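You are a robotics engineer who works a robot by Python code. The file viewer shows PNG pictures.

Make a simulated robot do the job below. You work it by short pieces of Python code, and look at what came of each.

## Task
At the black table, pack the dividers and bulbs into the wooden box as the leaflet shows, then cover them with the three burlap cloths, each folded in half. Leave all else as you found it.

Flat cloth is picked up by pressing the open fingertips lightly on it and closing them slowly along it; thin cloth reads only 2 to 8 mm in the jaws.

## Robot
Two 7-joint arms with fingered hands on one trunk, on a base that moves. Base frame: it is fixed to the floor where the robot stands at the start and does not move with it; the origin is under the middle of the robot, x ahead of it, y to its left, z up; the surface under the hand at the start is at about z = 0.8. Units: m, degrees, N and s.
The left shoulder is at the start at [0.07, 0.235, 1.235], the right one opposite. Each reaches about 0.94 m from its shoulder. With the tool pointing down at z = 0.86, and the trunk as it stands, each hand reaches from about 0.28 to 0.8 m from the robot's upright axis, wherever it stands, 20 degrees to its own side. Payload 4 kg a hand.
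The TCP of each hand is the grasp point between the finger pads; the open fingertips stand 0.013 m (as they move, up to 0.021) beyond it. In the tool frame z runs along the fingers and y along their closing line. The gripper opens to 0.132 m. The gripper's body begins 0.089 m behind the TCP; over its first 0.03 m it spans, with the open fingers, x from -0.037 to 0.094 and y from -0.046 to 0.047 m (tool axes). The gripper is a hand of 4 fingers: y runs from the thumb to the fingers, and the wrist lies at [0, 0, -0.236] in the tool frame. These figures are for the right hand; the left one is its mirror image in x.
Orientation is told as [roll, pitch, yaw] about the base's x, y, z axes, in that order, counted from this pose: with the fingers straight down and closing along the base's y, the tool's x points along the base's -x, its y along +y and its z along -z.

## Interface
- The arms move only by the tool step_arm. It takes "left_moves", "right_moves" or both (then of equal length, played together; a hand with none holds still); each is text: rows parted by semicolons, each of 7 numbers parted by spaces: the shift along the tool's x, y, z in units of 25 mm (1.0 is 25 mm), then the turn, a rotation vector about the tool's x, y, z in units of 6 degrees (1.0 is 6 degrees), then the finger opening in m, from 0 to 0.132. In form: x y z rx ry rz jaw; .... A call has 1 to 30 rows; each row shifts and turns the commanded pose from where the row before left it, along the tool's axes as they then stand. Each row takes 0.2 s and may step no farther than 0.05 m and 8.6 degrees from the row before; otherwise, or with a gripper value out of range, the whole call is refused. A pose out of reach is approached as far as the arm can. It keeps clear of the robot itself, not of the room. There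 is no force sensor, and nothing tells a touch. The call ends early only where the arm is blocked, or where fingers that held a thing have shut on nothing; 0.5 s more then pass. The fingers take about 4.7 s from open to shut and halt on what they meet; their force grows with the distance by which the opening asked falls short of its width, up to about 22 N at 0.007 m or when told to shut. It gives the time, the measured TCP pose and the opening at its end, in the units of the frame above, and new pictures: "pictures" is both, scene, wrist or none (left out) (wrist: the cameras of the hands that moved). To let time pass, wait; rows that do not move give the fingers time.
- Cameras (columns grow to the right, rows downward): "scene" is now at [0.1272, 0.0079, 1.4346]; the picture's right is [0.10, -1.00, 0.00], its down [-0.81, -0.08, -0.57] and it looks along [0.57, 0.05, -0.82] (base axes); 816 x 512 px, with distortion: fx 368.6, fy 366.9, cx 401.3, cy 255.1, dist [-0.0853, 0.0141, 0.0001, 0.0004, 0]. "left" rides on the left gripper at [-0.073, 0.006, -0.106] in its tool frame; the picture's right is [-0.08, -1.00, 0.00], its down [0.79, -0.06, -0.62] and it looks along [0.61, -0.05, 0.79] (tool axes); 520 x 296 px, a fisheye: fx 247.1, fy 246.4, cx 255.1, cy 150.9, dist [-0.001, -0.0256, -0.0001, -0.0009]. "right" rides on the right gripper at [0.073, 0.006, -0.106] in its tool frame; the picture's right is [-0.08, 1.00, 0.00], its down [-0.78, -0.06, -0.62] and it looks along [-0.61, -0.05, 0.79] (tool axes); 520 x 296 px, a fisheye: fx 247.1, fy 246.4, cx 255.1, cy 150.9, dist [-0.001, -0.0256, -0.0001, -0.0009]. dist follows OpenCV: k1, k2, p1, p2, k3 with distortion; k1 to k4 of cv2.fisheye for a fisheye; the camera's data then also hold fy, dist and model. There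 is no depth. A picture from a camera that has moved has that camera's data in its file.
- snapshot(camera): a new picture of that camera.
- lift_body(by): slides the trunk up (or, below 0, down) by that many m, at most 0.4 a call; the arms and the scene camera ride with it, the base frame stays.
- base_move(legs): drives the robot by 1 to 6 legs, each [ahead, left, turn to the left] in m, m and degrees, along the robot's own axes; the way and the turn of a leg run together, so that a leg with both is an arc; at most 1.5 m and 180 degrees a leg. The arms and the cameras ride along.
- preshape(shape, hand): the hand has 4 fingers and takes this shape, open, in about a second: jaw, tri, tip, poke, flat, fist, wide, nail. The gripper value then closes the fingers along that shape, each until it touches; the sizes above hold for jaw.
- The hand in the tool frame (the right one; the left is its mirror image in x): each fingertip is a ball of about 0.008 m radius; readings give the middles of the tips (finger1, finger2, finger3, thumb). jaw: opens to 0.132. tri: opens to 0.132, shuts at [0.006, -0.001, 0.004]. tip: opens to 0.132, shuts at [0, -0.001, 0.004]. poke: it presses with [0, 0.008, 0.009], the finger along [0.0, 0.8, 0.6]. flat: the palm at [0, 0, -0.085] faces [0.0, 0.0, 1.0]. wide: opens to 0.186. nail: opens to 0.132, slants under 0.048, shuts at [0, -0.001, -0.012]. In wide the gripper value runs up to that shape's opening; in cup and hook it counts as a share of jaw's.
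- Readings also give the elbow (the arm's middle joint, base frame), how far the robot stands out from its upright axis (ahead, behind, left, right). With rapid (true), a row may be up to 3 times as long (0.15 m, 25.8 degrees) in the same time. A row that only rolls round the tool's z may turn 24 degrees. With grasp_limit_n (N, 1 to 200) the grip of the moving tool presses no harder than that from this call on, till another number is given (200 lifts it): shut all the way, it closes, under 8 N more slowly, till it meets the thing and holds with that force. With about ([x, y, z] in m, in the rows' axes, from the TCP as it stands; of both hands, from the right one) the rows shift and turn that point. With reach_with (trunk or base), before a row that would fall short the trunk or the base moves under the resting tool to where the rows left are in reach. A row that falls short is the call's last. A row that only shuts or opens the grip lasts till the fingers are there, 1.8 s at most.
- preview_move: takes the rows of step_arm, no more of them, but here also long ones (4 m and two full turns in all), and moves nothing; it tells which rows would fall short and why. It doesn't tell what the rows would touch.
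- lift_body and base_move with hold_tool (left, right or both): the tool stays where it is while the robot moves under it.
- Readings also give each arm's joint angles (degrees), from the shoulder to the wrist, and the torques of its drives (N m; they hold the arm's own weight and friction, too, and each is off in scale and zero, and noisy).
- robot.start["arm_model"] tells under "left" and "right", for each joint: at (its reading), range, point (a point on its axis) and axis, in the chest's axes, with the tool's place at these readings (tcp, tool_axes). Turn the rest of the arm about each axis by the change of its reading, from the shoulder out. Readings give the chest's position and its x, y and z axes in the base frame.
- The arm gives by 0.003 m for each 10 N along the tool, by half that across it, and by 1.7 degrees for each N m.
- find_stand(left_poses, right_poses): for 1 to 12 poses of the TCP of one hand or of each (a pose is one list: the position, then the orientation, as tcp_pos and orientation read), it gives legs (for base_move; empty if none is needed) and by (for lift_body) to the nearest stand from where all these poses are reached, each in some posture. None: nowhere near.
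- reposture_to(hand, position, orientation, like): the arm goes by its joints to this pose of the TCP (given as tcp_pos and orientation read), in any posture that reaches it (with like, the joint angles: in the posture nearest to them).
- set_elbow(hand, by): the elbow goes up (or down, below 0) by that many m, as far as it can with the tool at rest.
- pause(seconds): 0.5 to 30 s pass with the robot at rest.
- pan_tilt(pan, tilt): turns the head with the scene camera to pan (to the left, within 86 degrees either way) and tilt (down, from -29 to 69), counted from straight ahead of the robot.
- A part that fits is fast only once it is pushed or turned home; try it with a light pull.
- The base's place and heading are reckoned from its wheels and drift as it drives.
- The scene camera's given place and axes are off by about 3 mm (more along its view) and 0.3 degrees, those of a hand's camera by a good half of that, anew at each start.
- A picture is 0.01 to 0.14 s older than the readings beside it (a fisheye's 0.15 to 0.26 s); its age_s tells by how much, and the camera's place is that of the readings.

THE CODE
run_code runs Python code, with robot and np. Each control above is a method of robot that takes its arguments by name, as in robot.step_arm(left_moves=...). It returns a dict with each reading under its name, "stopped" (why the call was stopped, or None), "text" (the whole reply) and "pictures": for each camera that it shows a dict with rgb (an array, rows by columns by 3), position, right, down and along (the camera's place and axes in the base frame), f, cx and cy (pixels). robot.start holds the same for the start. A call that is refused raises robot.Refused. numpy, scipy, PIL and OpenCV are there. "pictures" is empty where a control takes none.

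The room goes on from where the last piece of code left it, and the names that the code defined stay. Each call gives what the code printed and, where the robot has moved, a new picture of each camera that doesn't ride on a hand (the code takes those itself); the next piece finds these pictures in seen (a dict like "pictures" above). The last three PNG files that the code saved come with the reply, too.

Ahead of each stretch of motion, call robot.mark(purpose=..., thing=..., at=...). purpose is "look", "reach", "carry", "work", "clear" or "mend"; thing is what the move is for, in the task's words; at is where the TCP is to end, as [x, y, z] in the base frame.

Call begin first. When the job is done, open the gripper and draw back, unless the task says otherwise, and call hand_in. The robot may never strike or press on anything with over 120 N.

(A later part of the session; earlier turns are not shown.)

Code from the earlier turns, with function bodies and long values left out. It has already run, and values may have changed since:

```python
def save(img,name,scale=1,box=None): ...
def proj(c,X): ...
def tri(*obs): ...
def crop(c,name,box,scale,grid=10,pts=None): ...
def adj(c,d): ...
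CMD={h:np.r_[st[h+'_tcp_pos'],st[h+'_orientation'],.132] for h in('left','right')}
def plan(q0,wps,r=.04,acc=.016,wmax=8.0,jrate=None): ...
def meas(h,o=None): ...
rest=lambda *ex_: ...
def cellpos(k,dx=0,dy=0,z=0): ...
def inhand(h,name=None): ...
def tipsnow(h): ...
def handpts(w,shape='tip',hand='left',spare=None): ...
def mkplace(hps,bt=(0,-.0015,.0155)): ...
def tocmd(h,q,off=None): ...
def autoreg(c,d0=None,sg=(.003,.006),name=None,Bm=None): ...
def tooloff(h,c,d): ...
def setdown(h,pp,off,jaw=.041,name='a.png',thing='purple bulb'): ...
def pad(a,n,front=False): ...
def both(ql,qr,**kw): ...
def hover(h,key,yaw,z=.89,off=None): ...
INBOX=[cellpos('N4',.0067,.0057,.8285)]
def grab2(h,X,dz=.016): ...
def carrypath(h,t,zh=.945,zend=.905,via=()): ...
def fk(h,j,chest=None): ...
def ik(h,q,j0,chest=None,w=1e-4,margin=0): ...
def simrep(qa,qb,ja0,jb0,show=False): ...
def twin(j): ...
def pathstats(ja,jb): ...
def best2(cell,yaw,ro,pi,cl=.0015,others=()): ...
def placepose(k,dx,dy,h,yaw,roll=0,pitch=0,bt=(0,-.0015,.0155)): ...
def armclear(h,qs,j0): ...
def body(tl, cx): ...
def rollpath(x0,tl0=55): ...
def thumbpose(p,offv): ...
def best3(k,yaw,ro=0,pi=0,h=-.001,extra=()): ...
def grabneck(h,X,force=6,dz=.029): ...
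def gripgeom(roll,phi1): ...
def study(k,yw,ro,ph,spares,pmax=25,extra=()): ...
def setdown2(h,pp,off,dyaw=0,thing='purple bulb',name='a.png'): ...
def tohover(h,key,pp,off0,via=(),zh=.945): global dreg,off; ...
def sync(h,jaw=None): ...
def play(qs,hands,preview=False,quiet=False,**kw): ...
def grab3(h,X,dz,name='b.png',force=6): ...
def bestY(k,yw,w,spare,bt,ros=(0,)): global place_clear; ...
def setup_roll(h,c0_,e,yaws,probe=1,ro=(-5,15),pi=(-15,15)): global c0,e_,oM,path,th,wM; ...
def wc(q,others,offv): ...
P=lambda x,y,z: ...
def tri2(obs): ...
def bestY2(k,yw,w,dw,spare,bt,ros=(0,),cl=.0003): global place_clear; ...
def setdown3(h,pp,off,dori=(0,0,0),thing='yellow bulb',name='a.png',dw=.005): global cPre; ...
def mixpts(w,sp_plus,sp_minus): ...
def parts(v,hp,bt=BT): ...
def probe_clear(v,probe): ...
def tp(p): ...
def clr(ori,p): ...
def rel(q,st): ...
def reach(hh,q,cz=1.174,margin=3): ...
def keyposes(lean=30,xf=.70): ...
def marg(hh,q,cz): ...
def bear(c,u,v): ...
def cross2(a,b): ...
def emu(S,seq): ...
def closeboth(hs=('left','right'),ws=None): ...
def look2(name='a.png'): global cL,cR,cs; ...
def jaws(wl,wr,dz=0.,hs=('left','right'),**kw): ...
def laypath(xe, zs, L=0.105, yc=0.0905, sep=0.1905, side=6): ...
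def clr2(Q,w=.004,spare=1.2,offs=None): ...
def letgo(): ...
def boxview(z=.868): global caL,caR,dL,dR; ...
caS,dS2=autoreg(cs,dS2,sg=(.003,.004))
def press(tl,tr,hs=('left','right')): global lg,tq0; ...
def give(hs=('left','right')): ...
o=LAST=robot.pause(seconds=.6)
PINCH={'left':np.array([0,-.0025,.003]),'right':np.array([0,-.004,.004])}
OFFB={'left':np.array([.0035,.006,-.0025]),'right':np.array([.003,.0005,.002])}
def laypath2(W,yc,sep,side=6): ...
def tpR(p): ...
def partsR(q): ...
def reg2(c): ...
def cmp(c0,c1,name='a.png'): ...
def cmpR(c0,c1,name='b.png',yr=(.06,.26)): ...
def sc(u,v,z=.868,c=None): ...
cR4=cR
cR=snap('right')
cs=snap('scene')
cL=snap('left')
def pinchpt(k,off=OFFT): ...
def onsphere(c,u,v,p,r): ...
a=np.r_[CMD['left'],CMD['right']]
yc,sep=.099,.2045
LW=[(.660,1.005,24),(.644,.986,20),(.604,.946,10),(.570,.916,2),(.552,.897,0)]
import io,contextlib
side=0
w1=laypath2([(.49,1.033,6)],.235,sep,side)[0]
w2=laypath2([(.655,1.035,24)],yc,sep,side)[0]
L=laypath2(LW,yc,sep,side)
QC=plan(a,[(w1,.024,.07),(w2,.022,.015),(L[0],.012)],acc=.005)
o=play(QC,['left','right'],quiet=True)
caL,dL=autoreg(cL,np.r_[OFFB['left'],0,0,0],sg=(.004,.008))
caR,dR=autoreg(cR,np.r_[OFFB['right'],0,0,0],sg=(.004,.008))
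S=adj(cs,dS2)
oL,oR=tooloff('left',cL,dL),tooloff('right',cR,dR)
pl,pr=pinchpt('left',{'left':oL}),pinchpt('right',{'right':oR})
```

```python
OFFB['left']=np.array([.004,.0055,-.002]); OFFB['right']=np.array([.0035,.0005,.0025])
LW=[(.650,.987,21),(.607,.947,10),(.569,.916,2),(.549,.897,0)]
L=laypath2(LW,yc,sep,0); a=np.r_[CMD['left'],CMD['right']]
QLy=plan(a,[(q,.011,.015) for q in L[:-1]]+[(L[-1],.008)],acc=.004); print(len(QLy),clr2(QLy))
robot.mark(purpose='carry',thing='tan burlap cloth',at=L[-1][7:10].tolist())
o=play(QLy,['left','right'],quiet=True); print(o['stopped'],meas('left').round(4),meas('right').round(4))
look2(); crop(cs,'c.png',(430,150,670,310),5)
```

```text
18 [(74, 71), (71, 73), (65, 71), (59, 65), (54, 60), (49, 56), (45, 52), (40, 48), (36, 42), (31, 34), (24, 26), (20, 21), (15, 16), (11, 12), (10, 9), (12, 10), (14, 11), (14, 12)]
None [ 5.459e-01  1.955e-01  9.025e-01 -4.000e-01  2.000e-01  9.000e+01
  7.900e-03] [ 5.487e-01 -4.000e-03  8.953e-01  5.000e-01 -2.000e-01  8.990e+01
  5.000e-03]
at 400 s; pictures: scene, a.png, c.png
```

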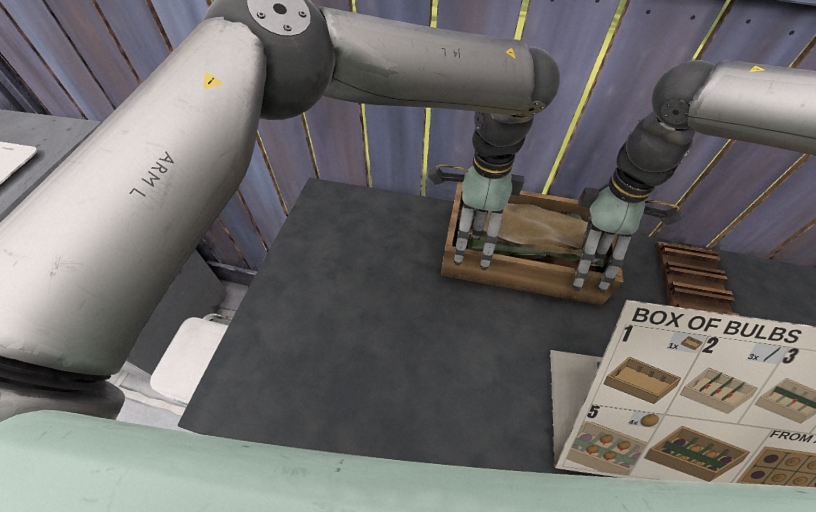

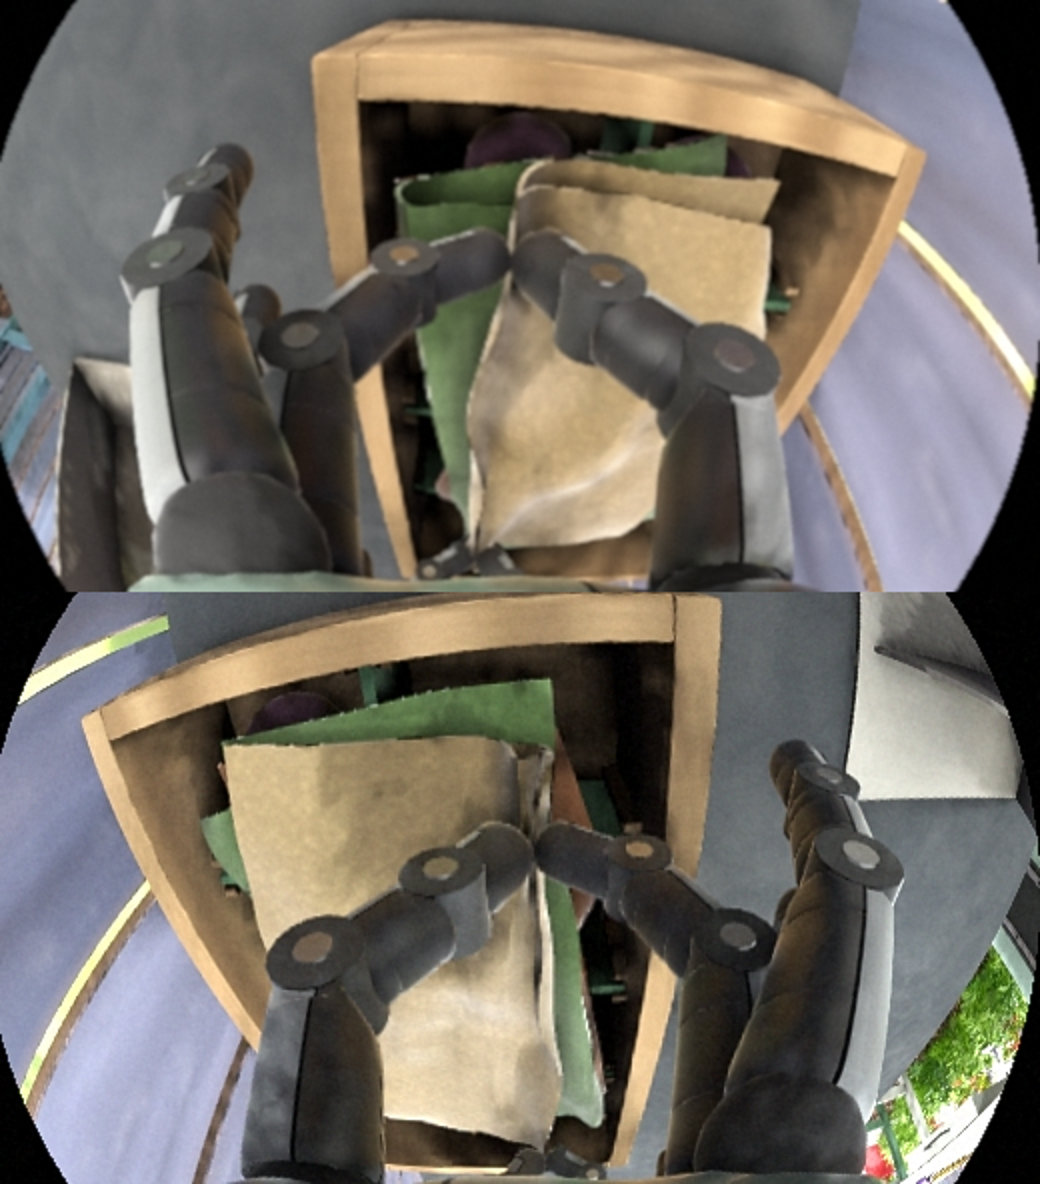

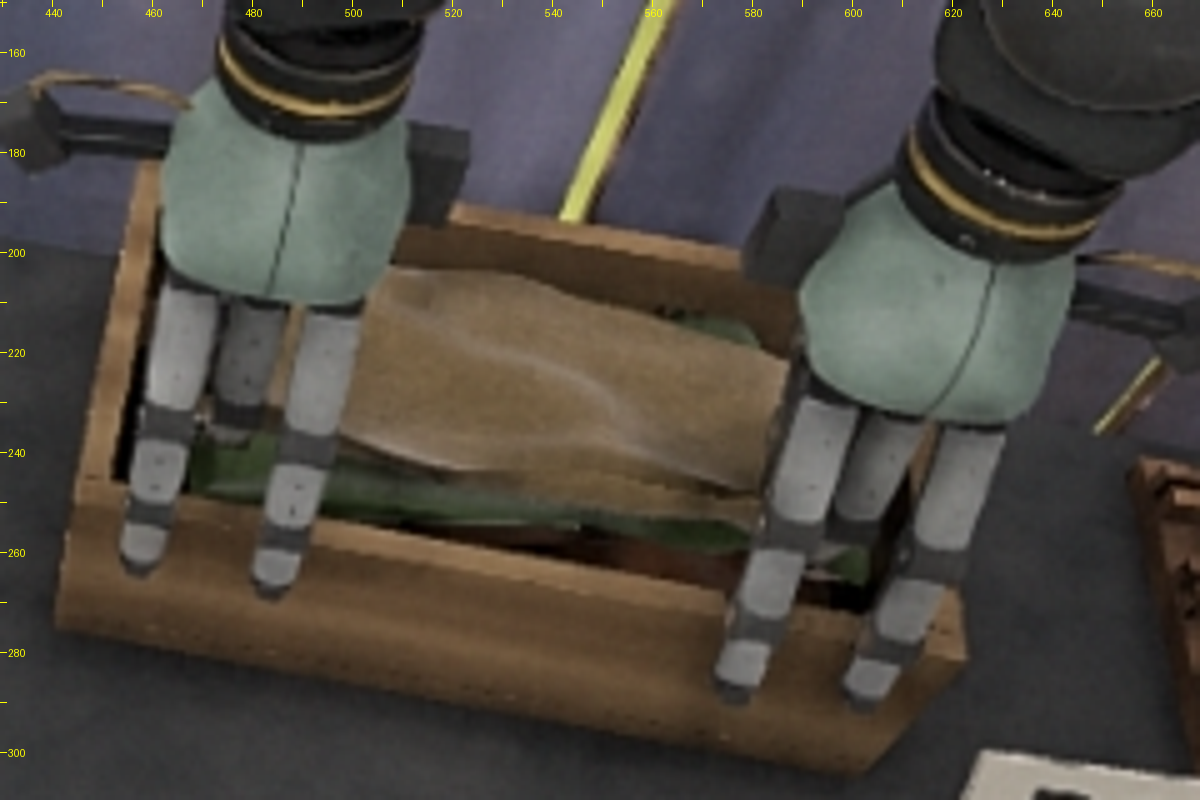

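```python
QG=letgo(); print(clr2(QG))
robot.mark(purpose='clear',thing='tan burlap cloth',at=QG[-1][7:10].tolist())
o=play(QG,['left','right'],quiet=True); print(o['stopped'],meas('left').round(4),meas('right').round(4))
look2('c.png'); boxview(.872)
```

```text
[(15, 13), (16, 15), (18, 17), (19, 19), (22, 25), (29, 31), (39, 41), (51, 52), (61, 63), (67, 69)]
None [ 5.450e-01  1.958e-01  9.728e-01 -4.000e-01  1.000e-01  9.000e+01
  4.930e-02] [ 5.498e-01 -3.700e-03  9.653e-01  3.000e-01 -1.000e-01  8.990e+01
  4.920e-02]
reg [ 0.0028  0.0034 -0.0033  0.0016 -0.0038  0.0067] [('iF', 48, 0.0), ('iL', 69, 0.2), ('iN', 54, -0.1), ('iR', 69, -0.3), ('oF', 48, -0.2), ('oL', 55, -0.2), ('oN', 54, 0.3), ('oR', 69, 0.1)]
reg [ 0.0009  0.001   0.0016  0.0053 -0.0071 -0.0064] [('iF', 48, -0.1), ('iL', 57, 0.1), ('iN', 57, 0.0), ('iR', 60, 0.1), ('oF', 48, -0.0), ('oL', 57, -0.0), ('oN', 57, 0.0), ('oR', 35, -0.2)]
[ 0.0036  0.0037 -0.0034] [0.0021 0.0016 0.002 ]
at 403 s; pictures: scene, c.png, a.png, b.png
```

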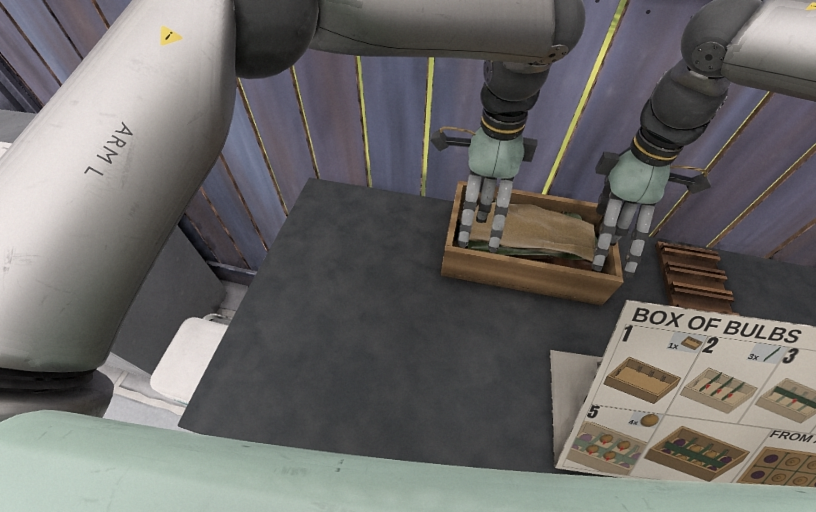

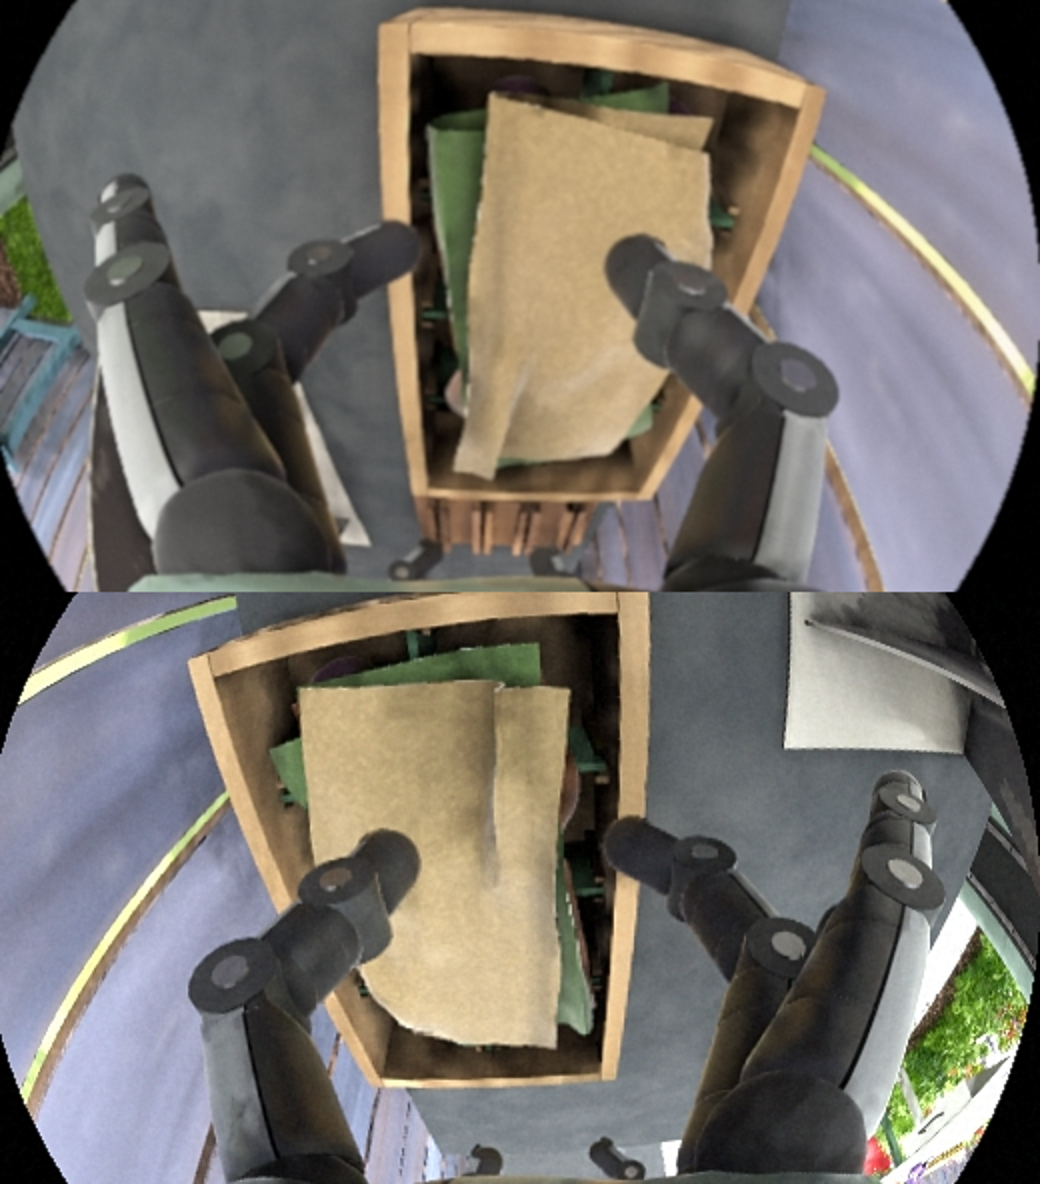

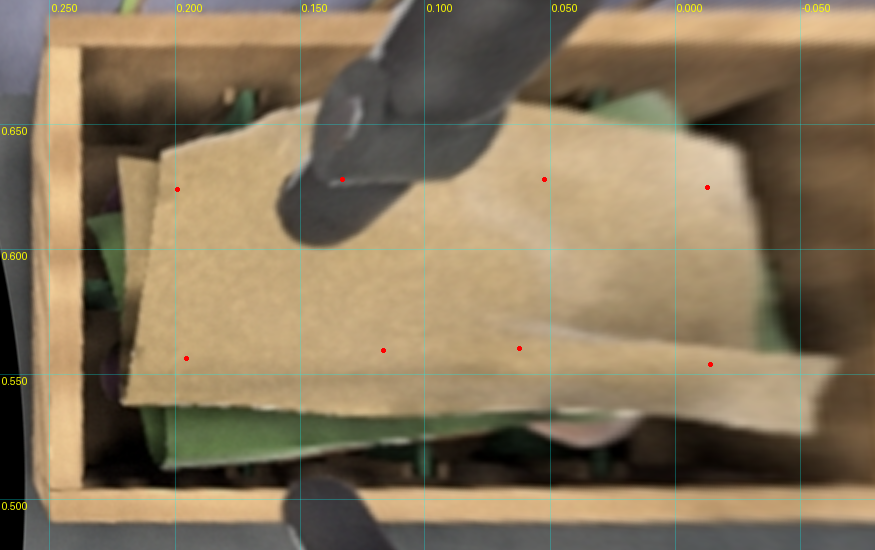

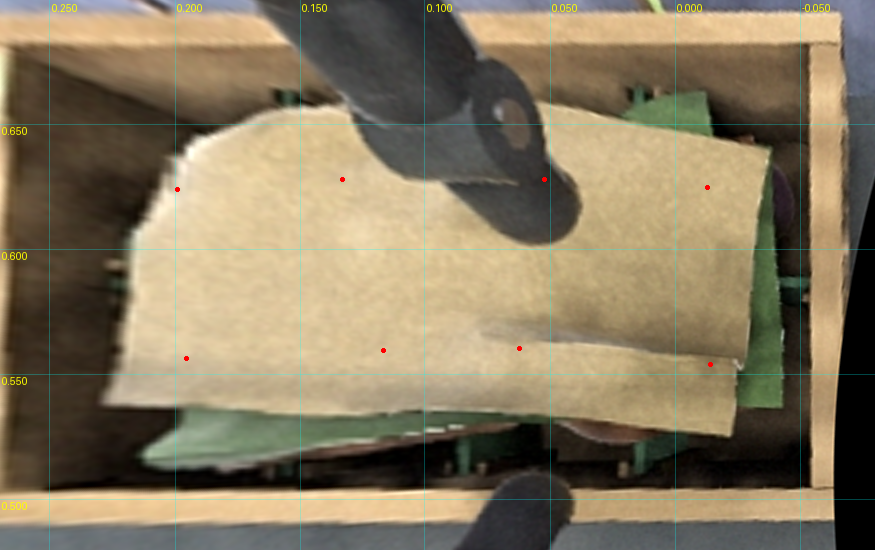

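```python
S=adj(cs,dS2)
print('crest end',tri((caL,246.5,238.5),(caR,249.5,45.5)),'crease corner',tri((caL,227.5,235),(caR,285,48.5)))
print('top right corner',tri((caL,313,218),(caR,149.5,48)))
print('left crease corner',tri((caL,245.5,46.5),(caR,278,227.5)))
crop(cL,'a.png',(205,160,345,260),8); crop(cR,'b.png',(125,15,305,160),7); crop(cs,'c.png',(440,175,640,305),6)
```

```text
crest end (array([ 0.5548, -0.031 ,  0.8908]), [1.1, 2.0]) crease corner (array([ 0.5282, -0.0265,  0.8895]), [0.9, 1.6])
top right corner (array([ 0.6562, -0.0324,  0.8481]), [2.9, 4.6])
left crease corner (array([0.5386, 0.222 , 0.8758]), [0.9, 0.5])
at 403 s; pictures: a.png, b.png, c.png
```

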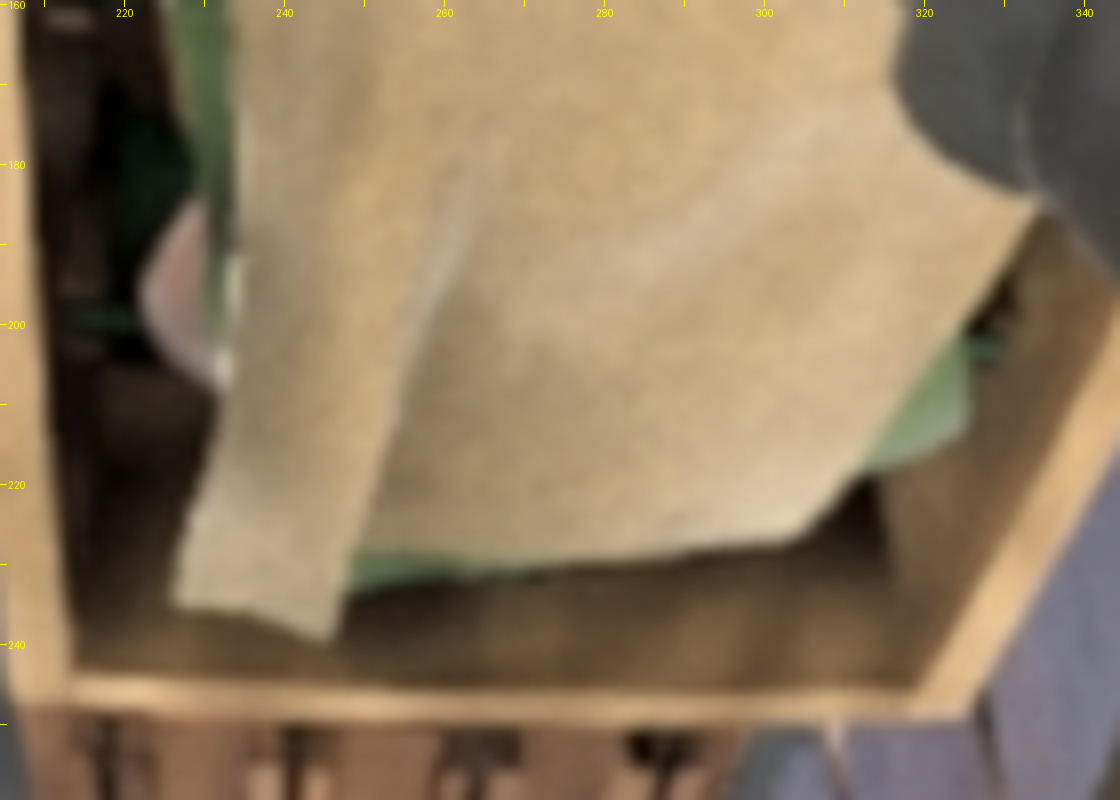

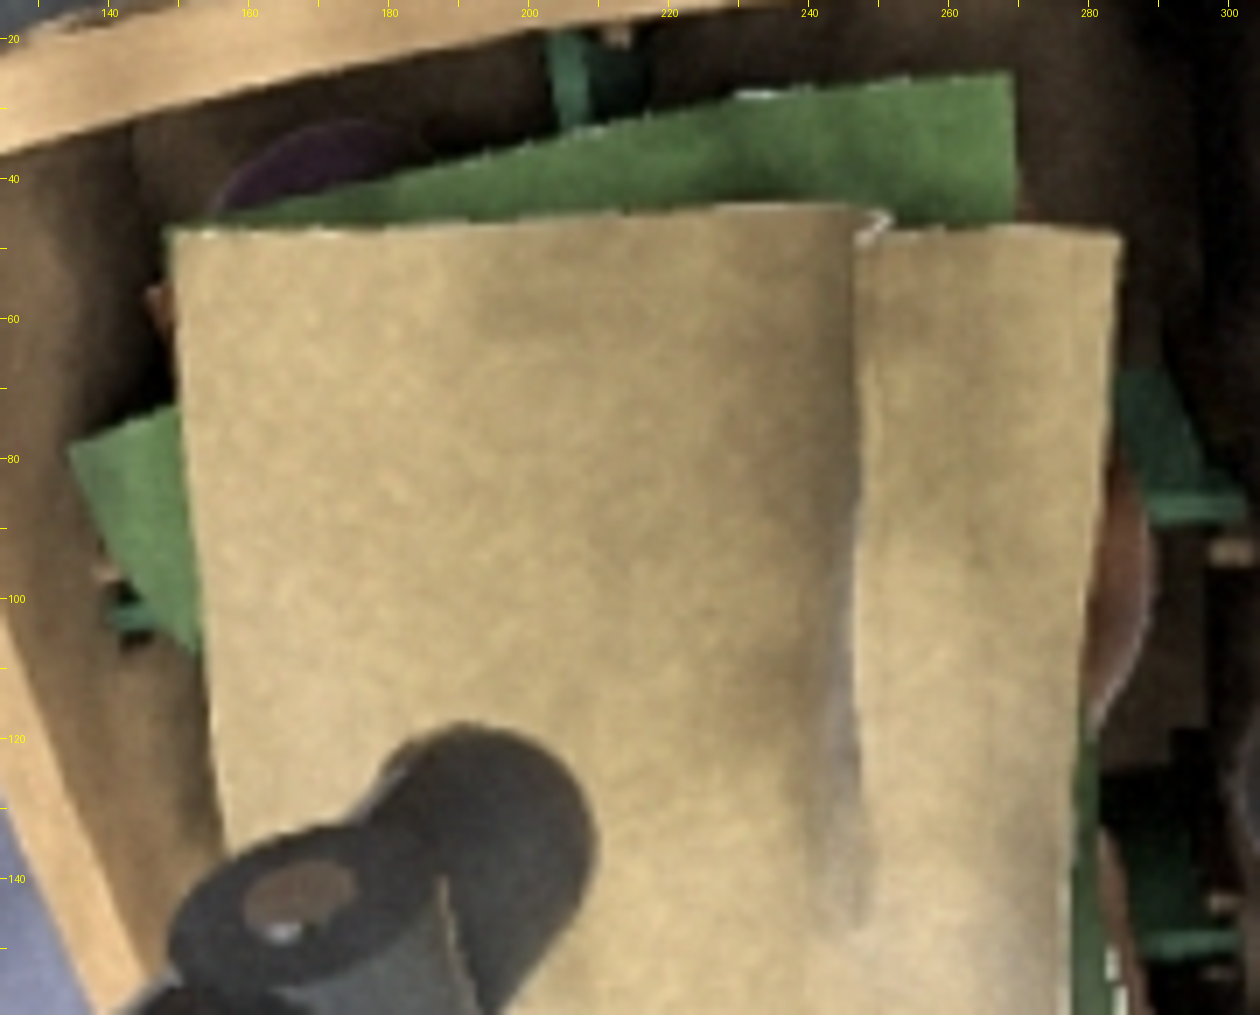

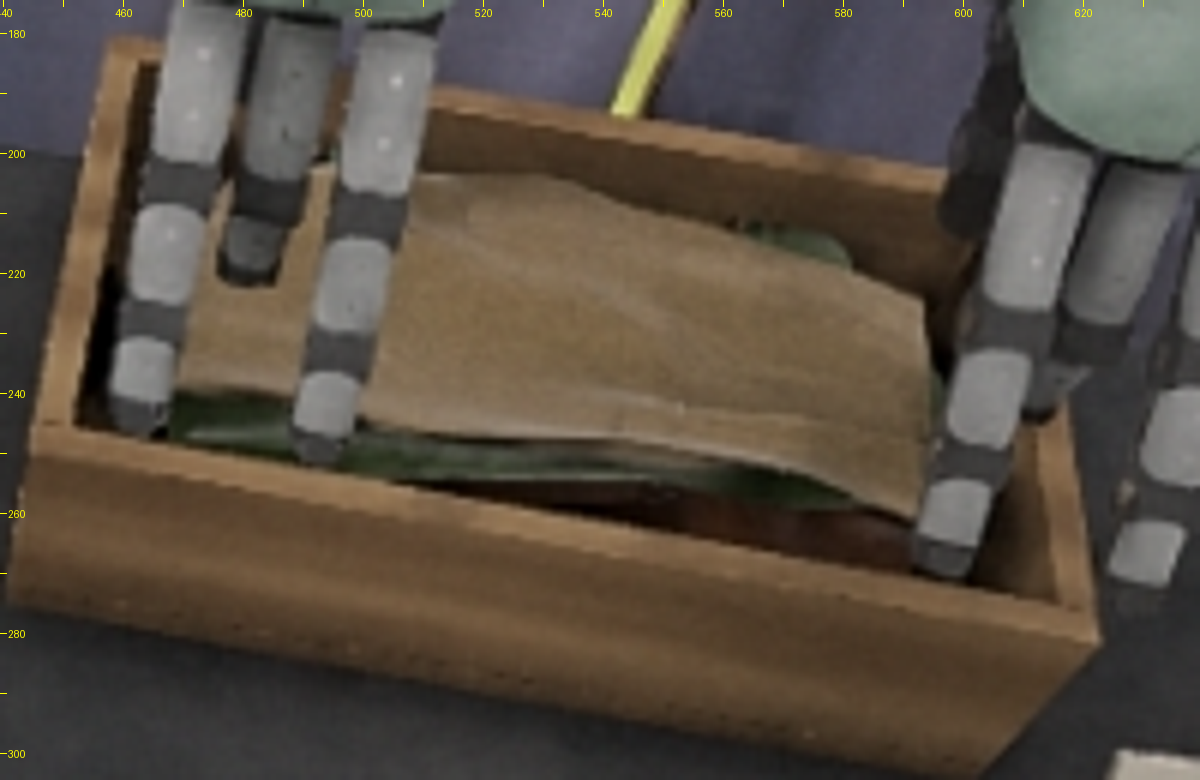

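```python
print(INBOX)
def circ(c,name,box,scale,gam=.55):
    g=dict(c); g['rgb']=(255*(c['rgb']/255.)**gam).astype(np.uint8); pts=[]
    for X in INBOX:
        X=np.array(X); d=X-np.array(c['position']); d/=np.linalg.norm(d); e1=np.cross(d,[1,0,0]); e1/=np.linalg.norm(e1); e2=np.cross(d,e1)
        pts+=list(proj(c,[X+.022*(np.cos(t)*e1+np.sin(t)*e2) for t in np.linspace(0,2*np.pi,16,endpoint=False)]))
    crop(g,name,box,scale,pts=pts)
circ(caL,'a.png',(190,10,410,250),5); circ(caR,'b.png',(90,0,330,250),5)
circ(reg2(cR4),'c.png',(70,0,370,200),4)
```

```text
[array([ 0.55438446, -0.01412118,  0.8285    ]), array([0.5564094 , 0.19548774, 0.8285    ]), array([ 0.625 , -0.013 ,  0.8285]), array([0.62429747, 0.19883879, 0.8285    ]), array([0.628 , 0.133 , 0.8285]), array([0.5596, 0.1165, 0.8285]), array([0.62821791, 0.05222081, 0.8285    ]), array([0.56055979, 0.06229101, 0.8285    ])]
reg [-0.0014  0.0018  0.0011  0.0055 -0.0143 -0.0064] [('iF', 17, -0.3), ('iL', 24, 0.2), ('iN', 45, 0.1), ('iR', 3, 0.1), ('oF', 18, 0.2), ('oL', 24, -0.1), ('oN', 42, -0.0), ('oR', 3, -0.6)]
at 403 s; pictures: a.png, b.png, c.png
```

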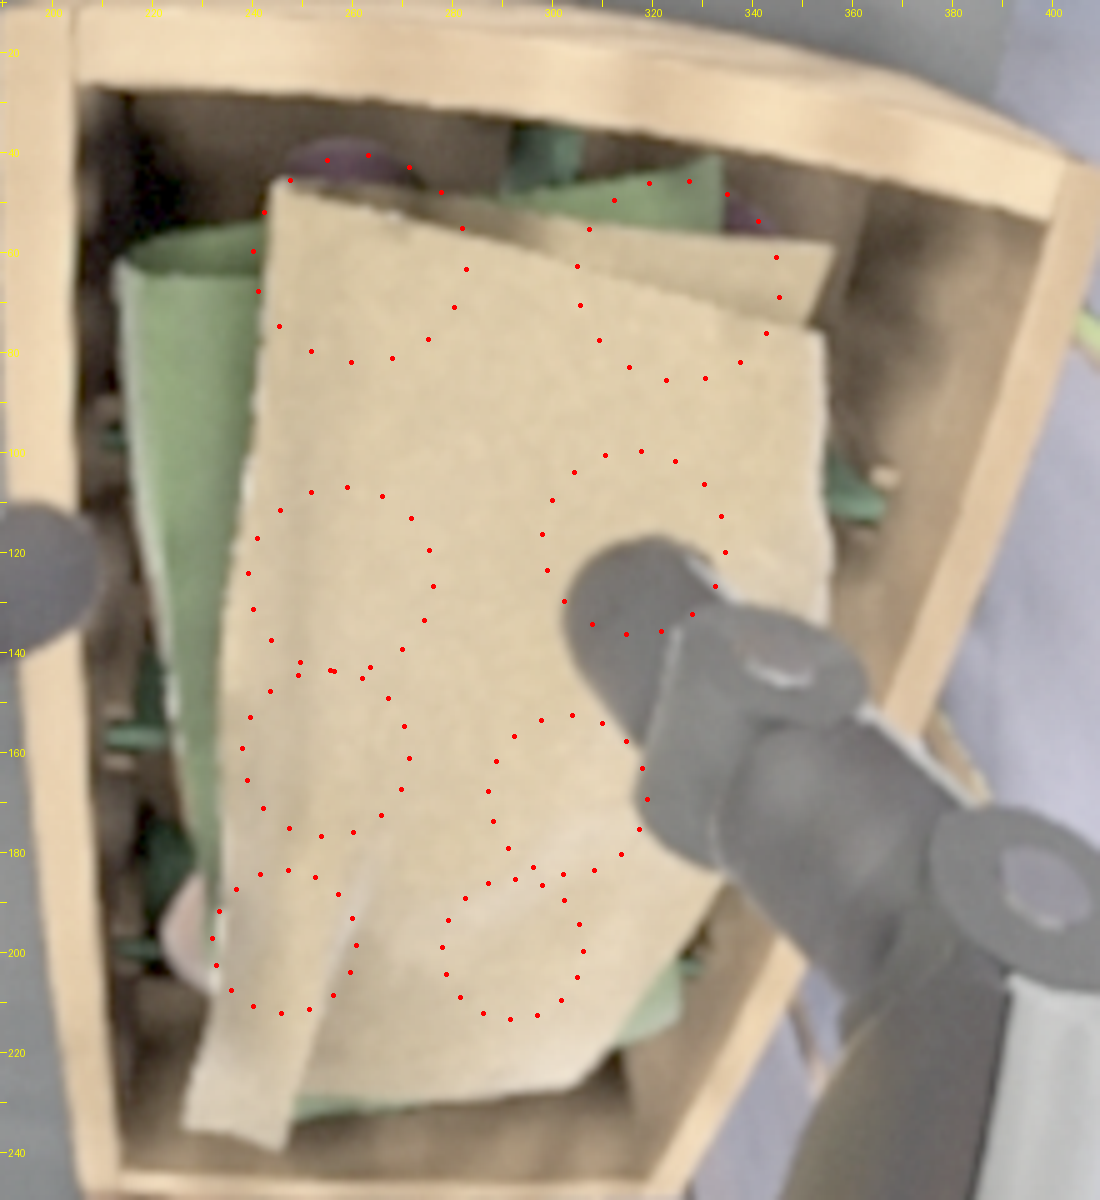

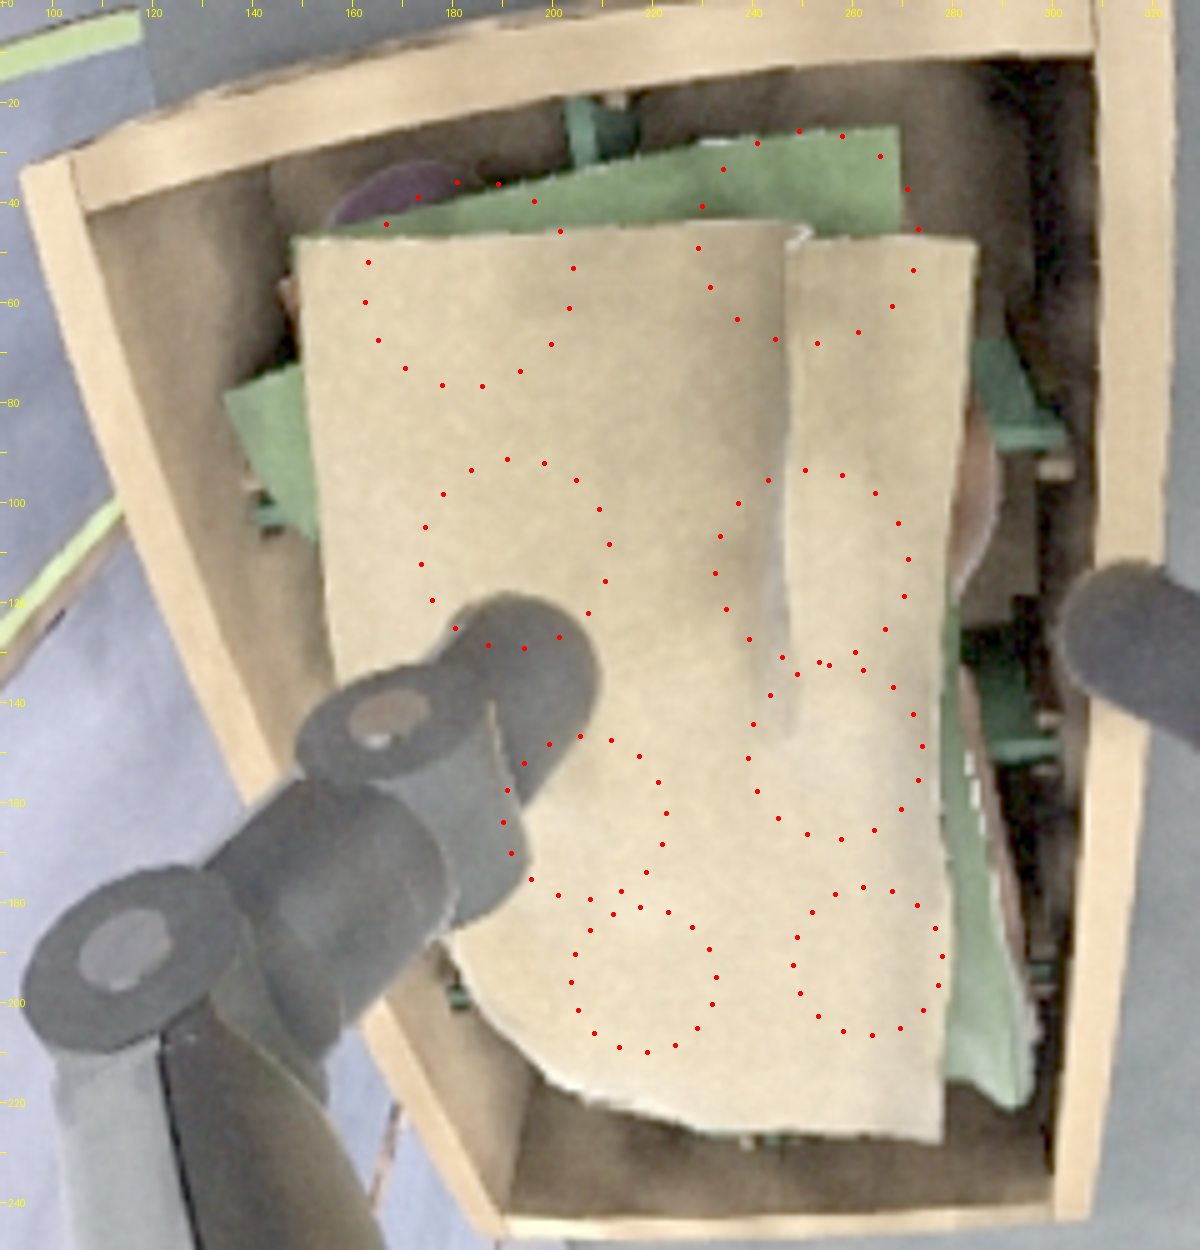

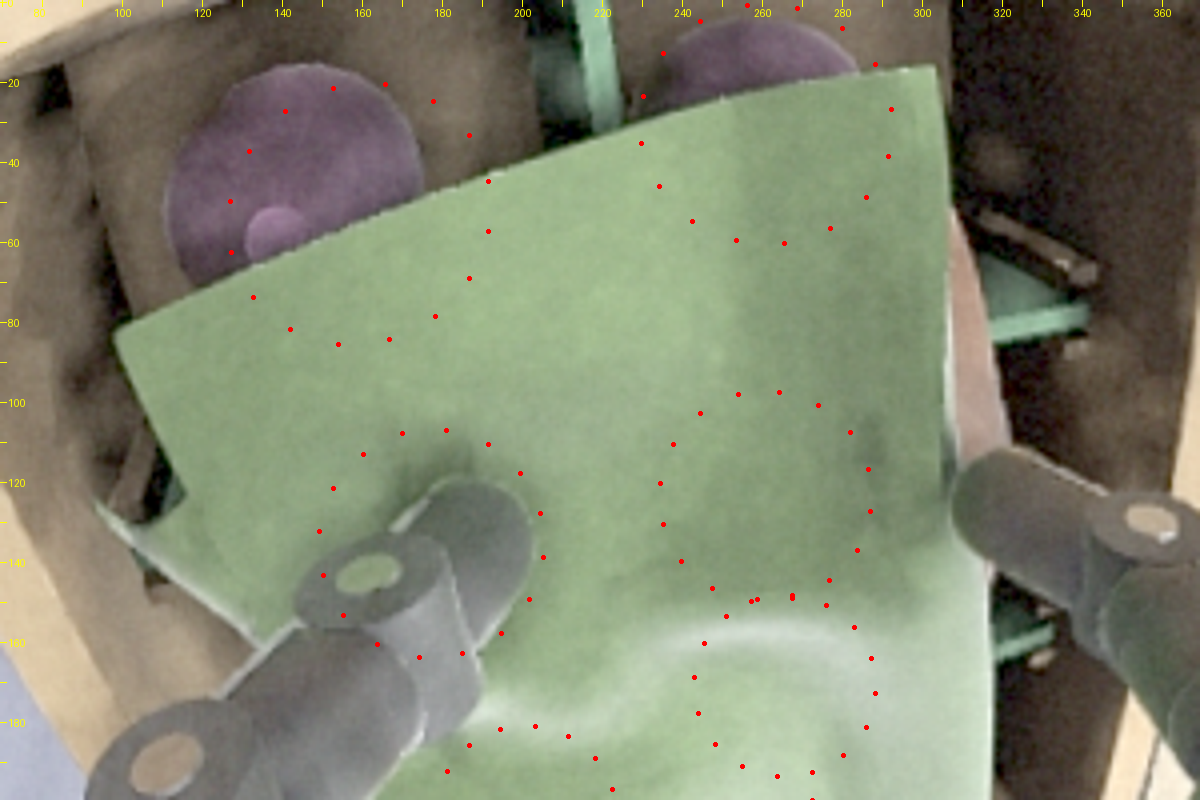

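```python
a=np.r_[CMD['left'],CMD['right']]
f=np.array([.48,.32,1.05,0,0,90,.09, .555,-.09,1.07,0,0,90,.09])
QF=plan(a,[(f,.025)],acc=.008,jrate=.0055); print(len(QF),clr2(QF))
with contextlib.redirect_stdout(io.StringIO()): o1=play(QF,['left','right'],preview=True)
print(o1['text'][:200])
if o1['text'].startswith('every row'):
    robot.mark(purpose='clear',thing='wooden box',at=f[7:10].tolist())
    o=play(QF,['left','right'],quiet=True); print(o['stopped'],meas('left').round(3),meas('right').round(3))
    look2('a.png'); crop(cs,'b.png',(430,165,640,315),6)
    save(robot.start['pictures']['scene']['rgb'],'c.png',1.5)
```

```text
11 [(69, 71), (73, 77), (81, 83), (91, 85), (101, 87), (112, 89), (125, 91), (139, 93), (151, 95), (159, 96), (162, 96)]
every row is in reach
left fingertips at the last pose, as now bent (base frame): [[0.377, 0.343, 1.062], [0.447, 0.32, 1.046], [0.378, 0.297, 1.062], [0.514, 0.32, 1.047]]
right fingertips at the las
None [ 4.800e-01  3.200e-01  1.052e+00 -1.000e-01  0.000e+00  9.000e+01
  8.600e-02] [ 5.540e-01 -9.000e-02  1.068e+00  3.000e-01 -1.000e-01  8.990e+01
  8.600e-02]
at 406 s; pictures: scene, a.png, b.png, c.png
```

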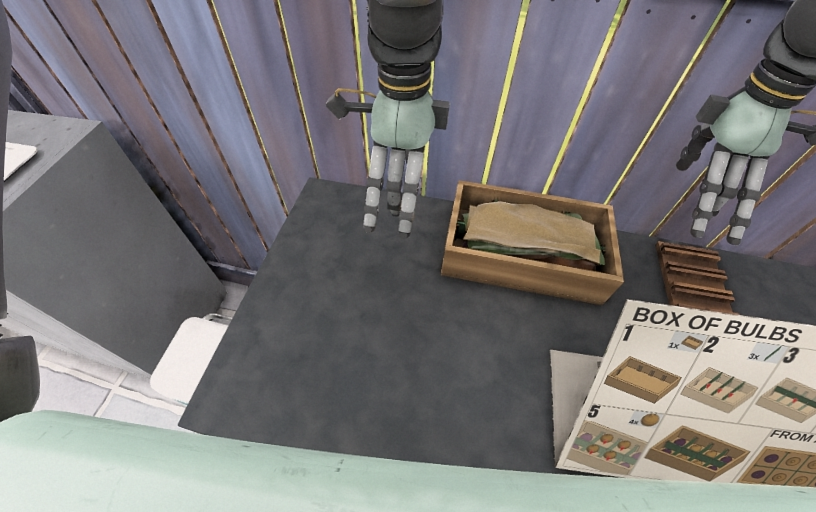

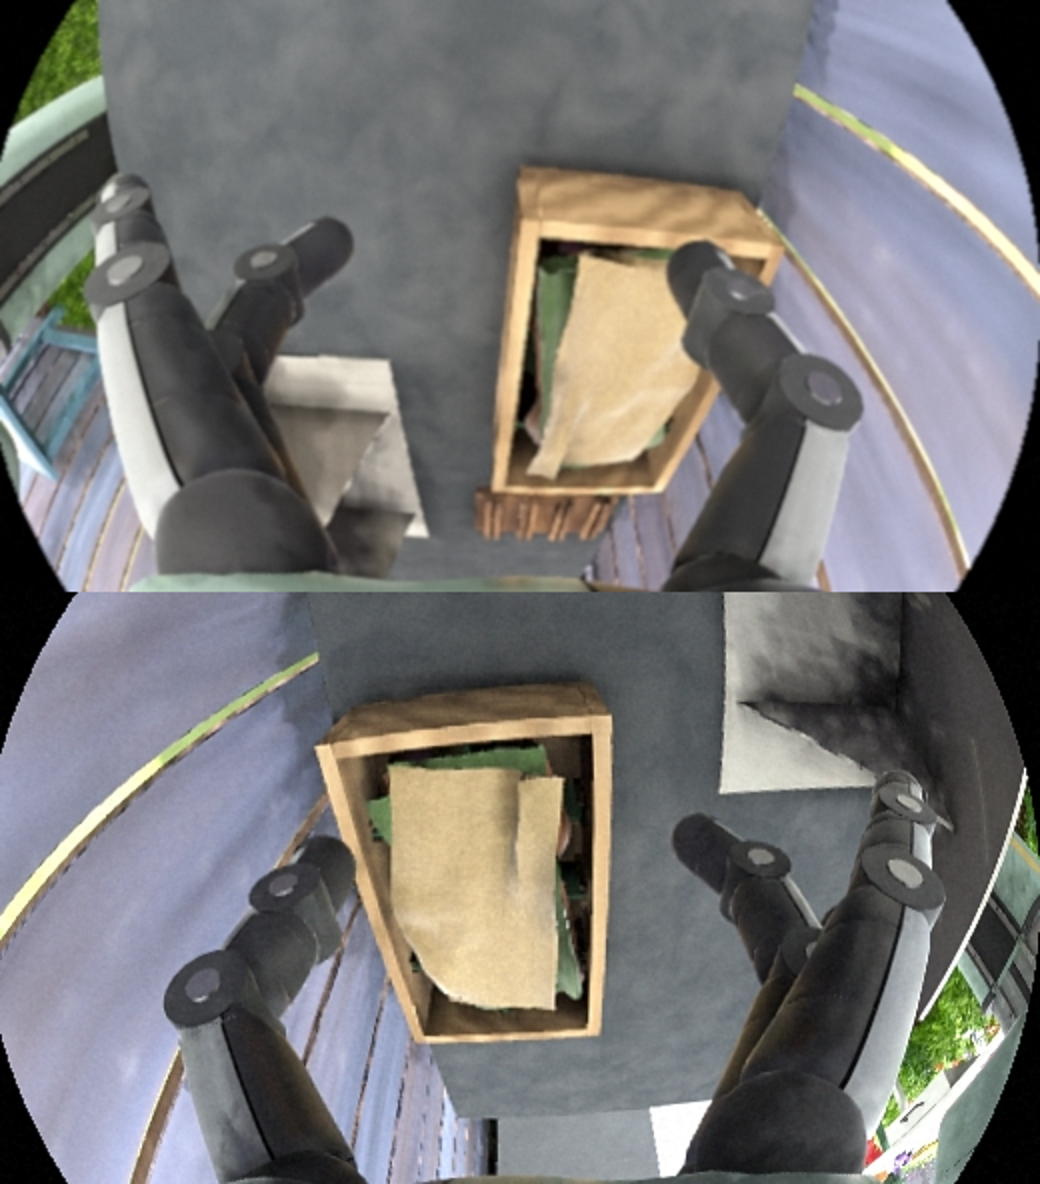

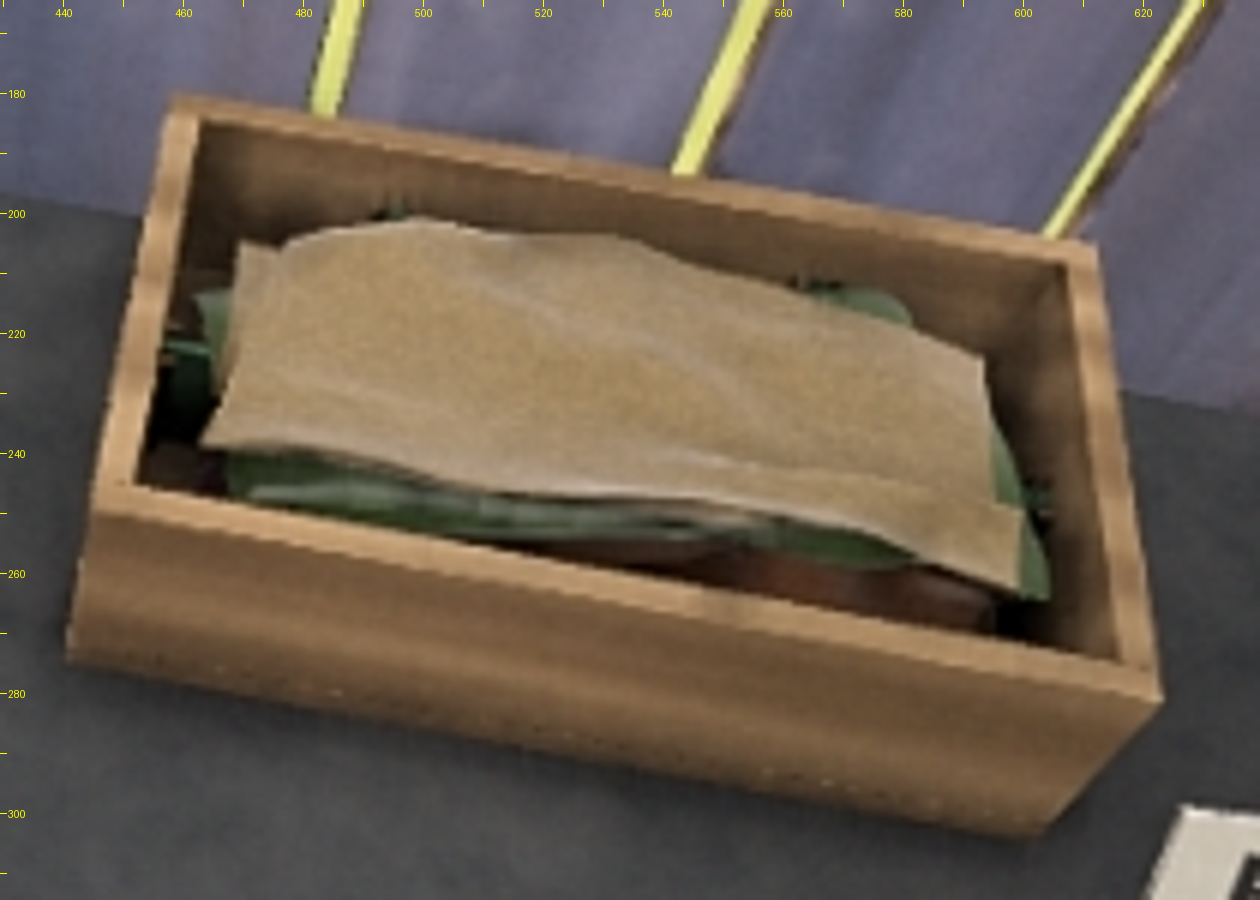

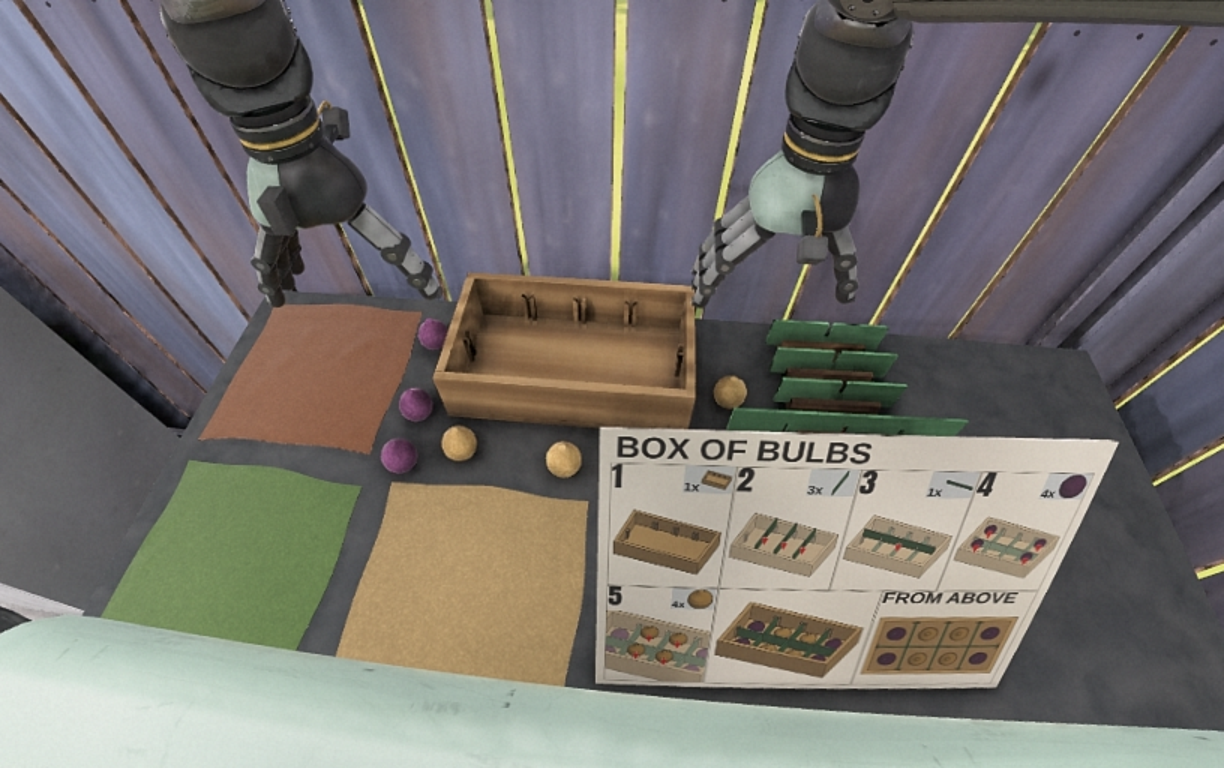

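Request:
hand_in()

```text
Handed in.
```

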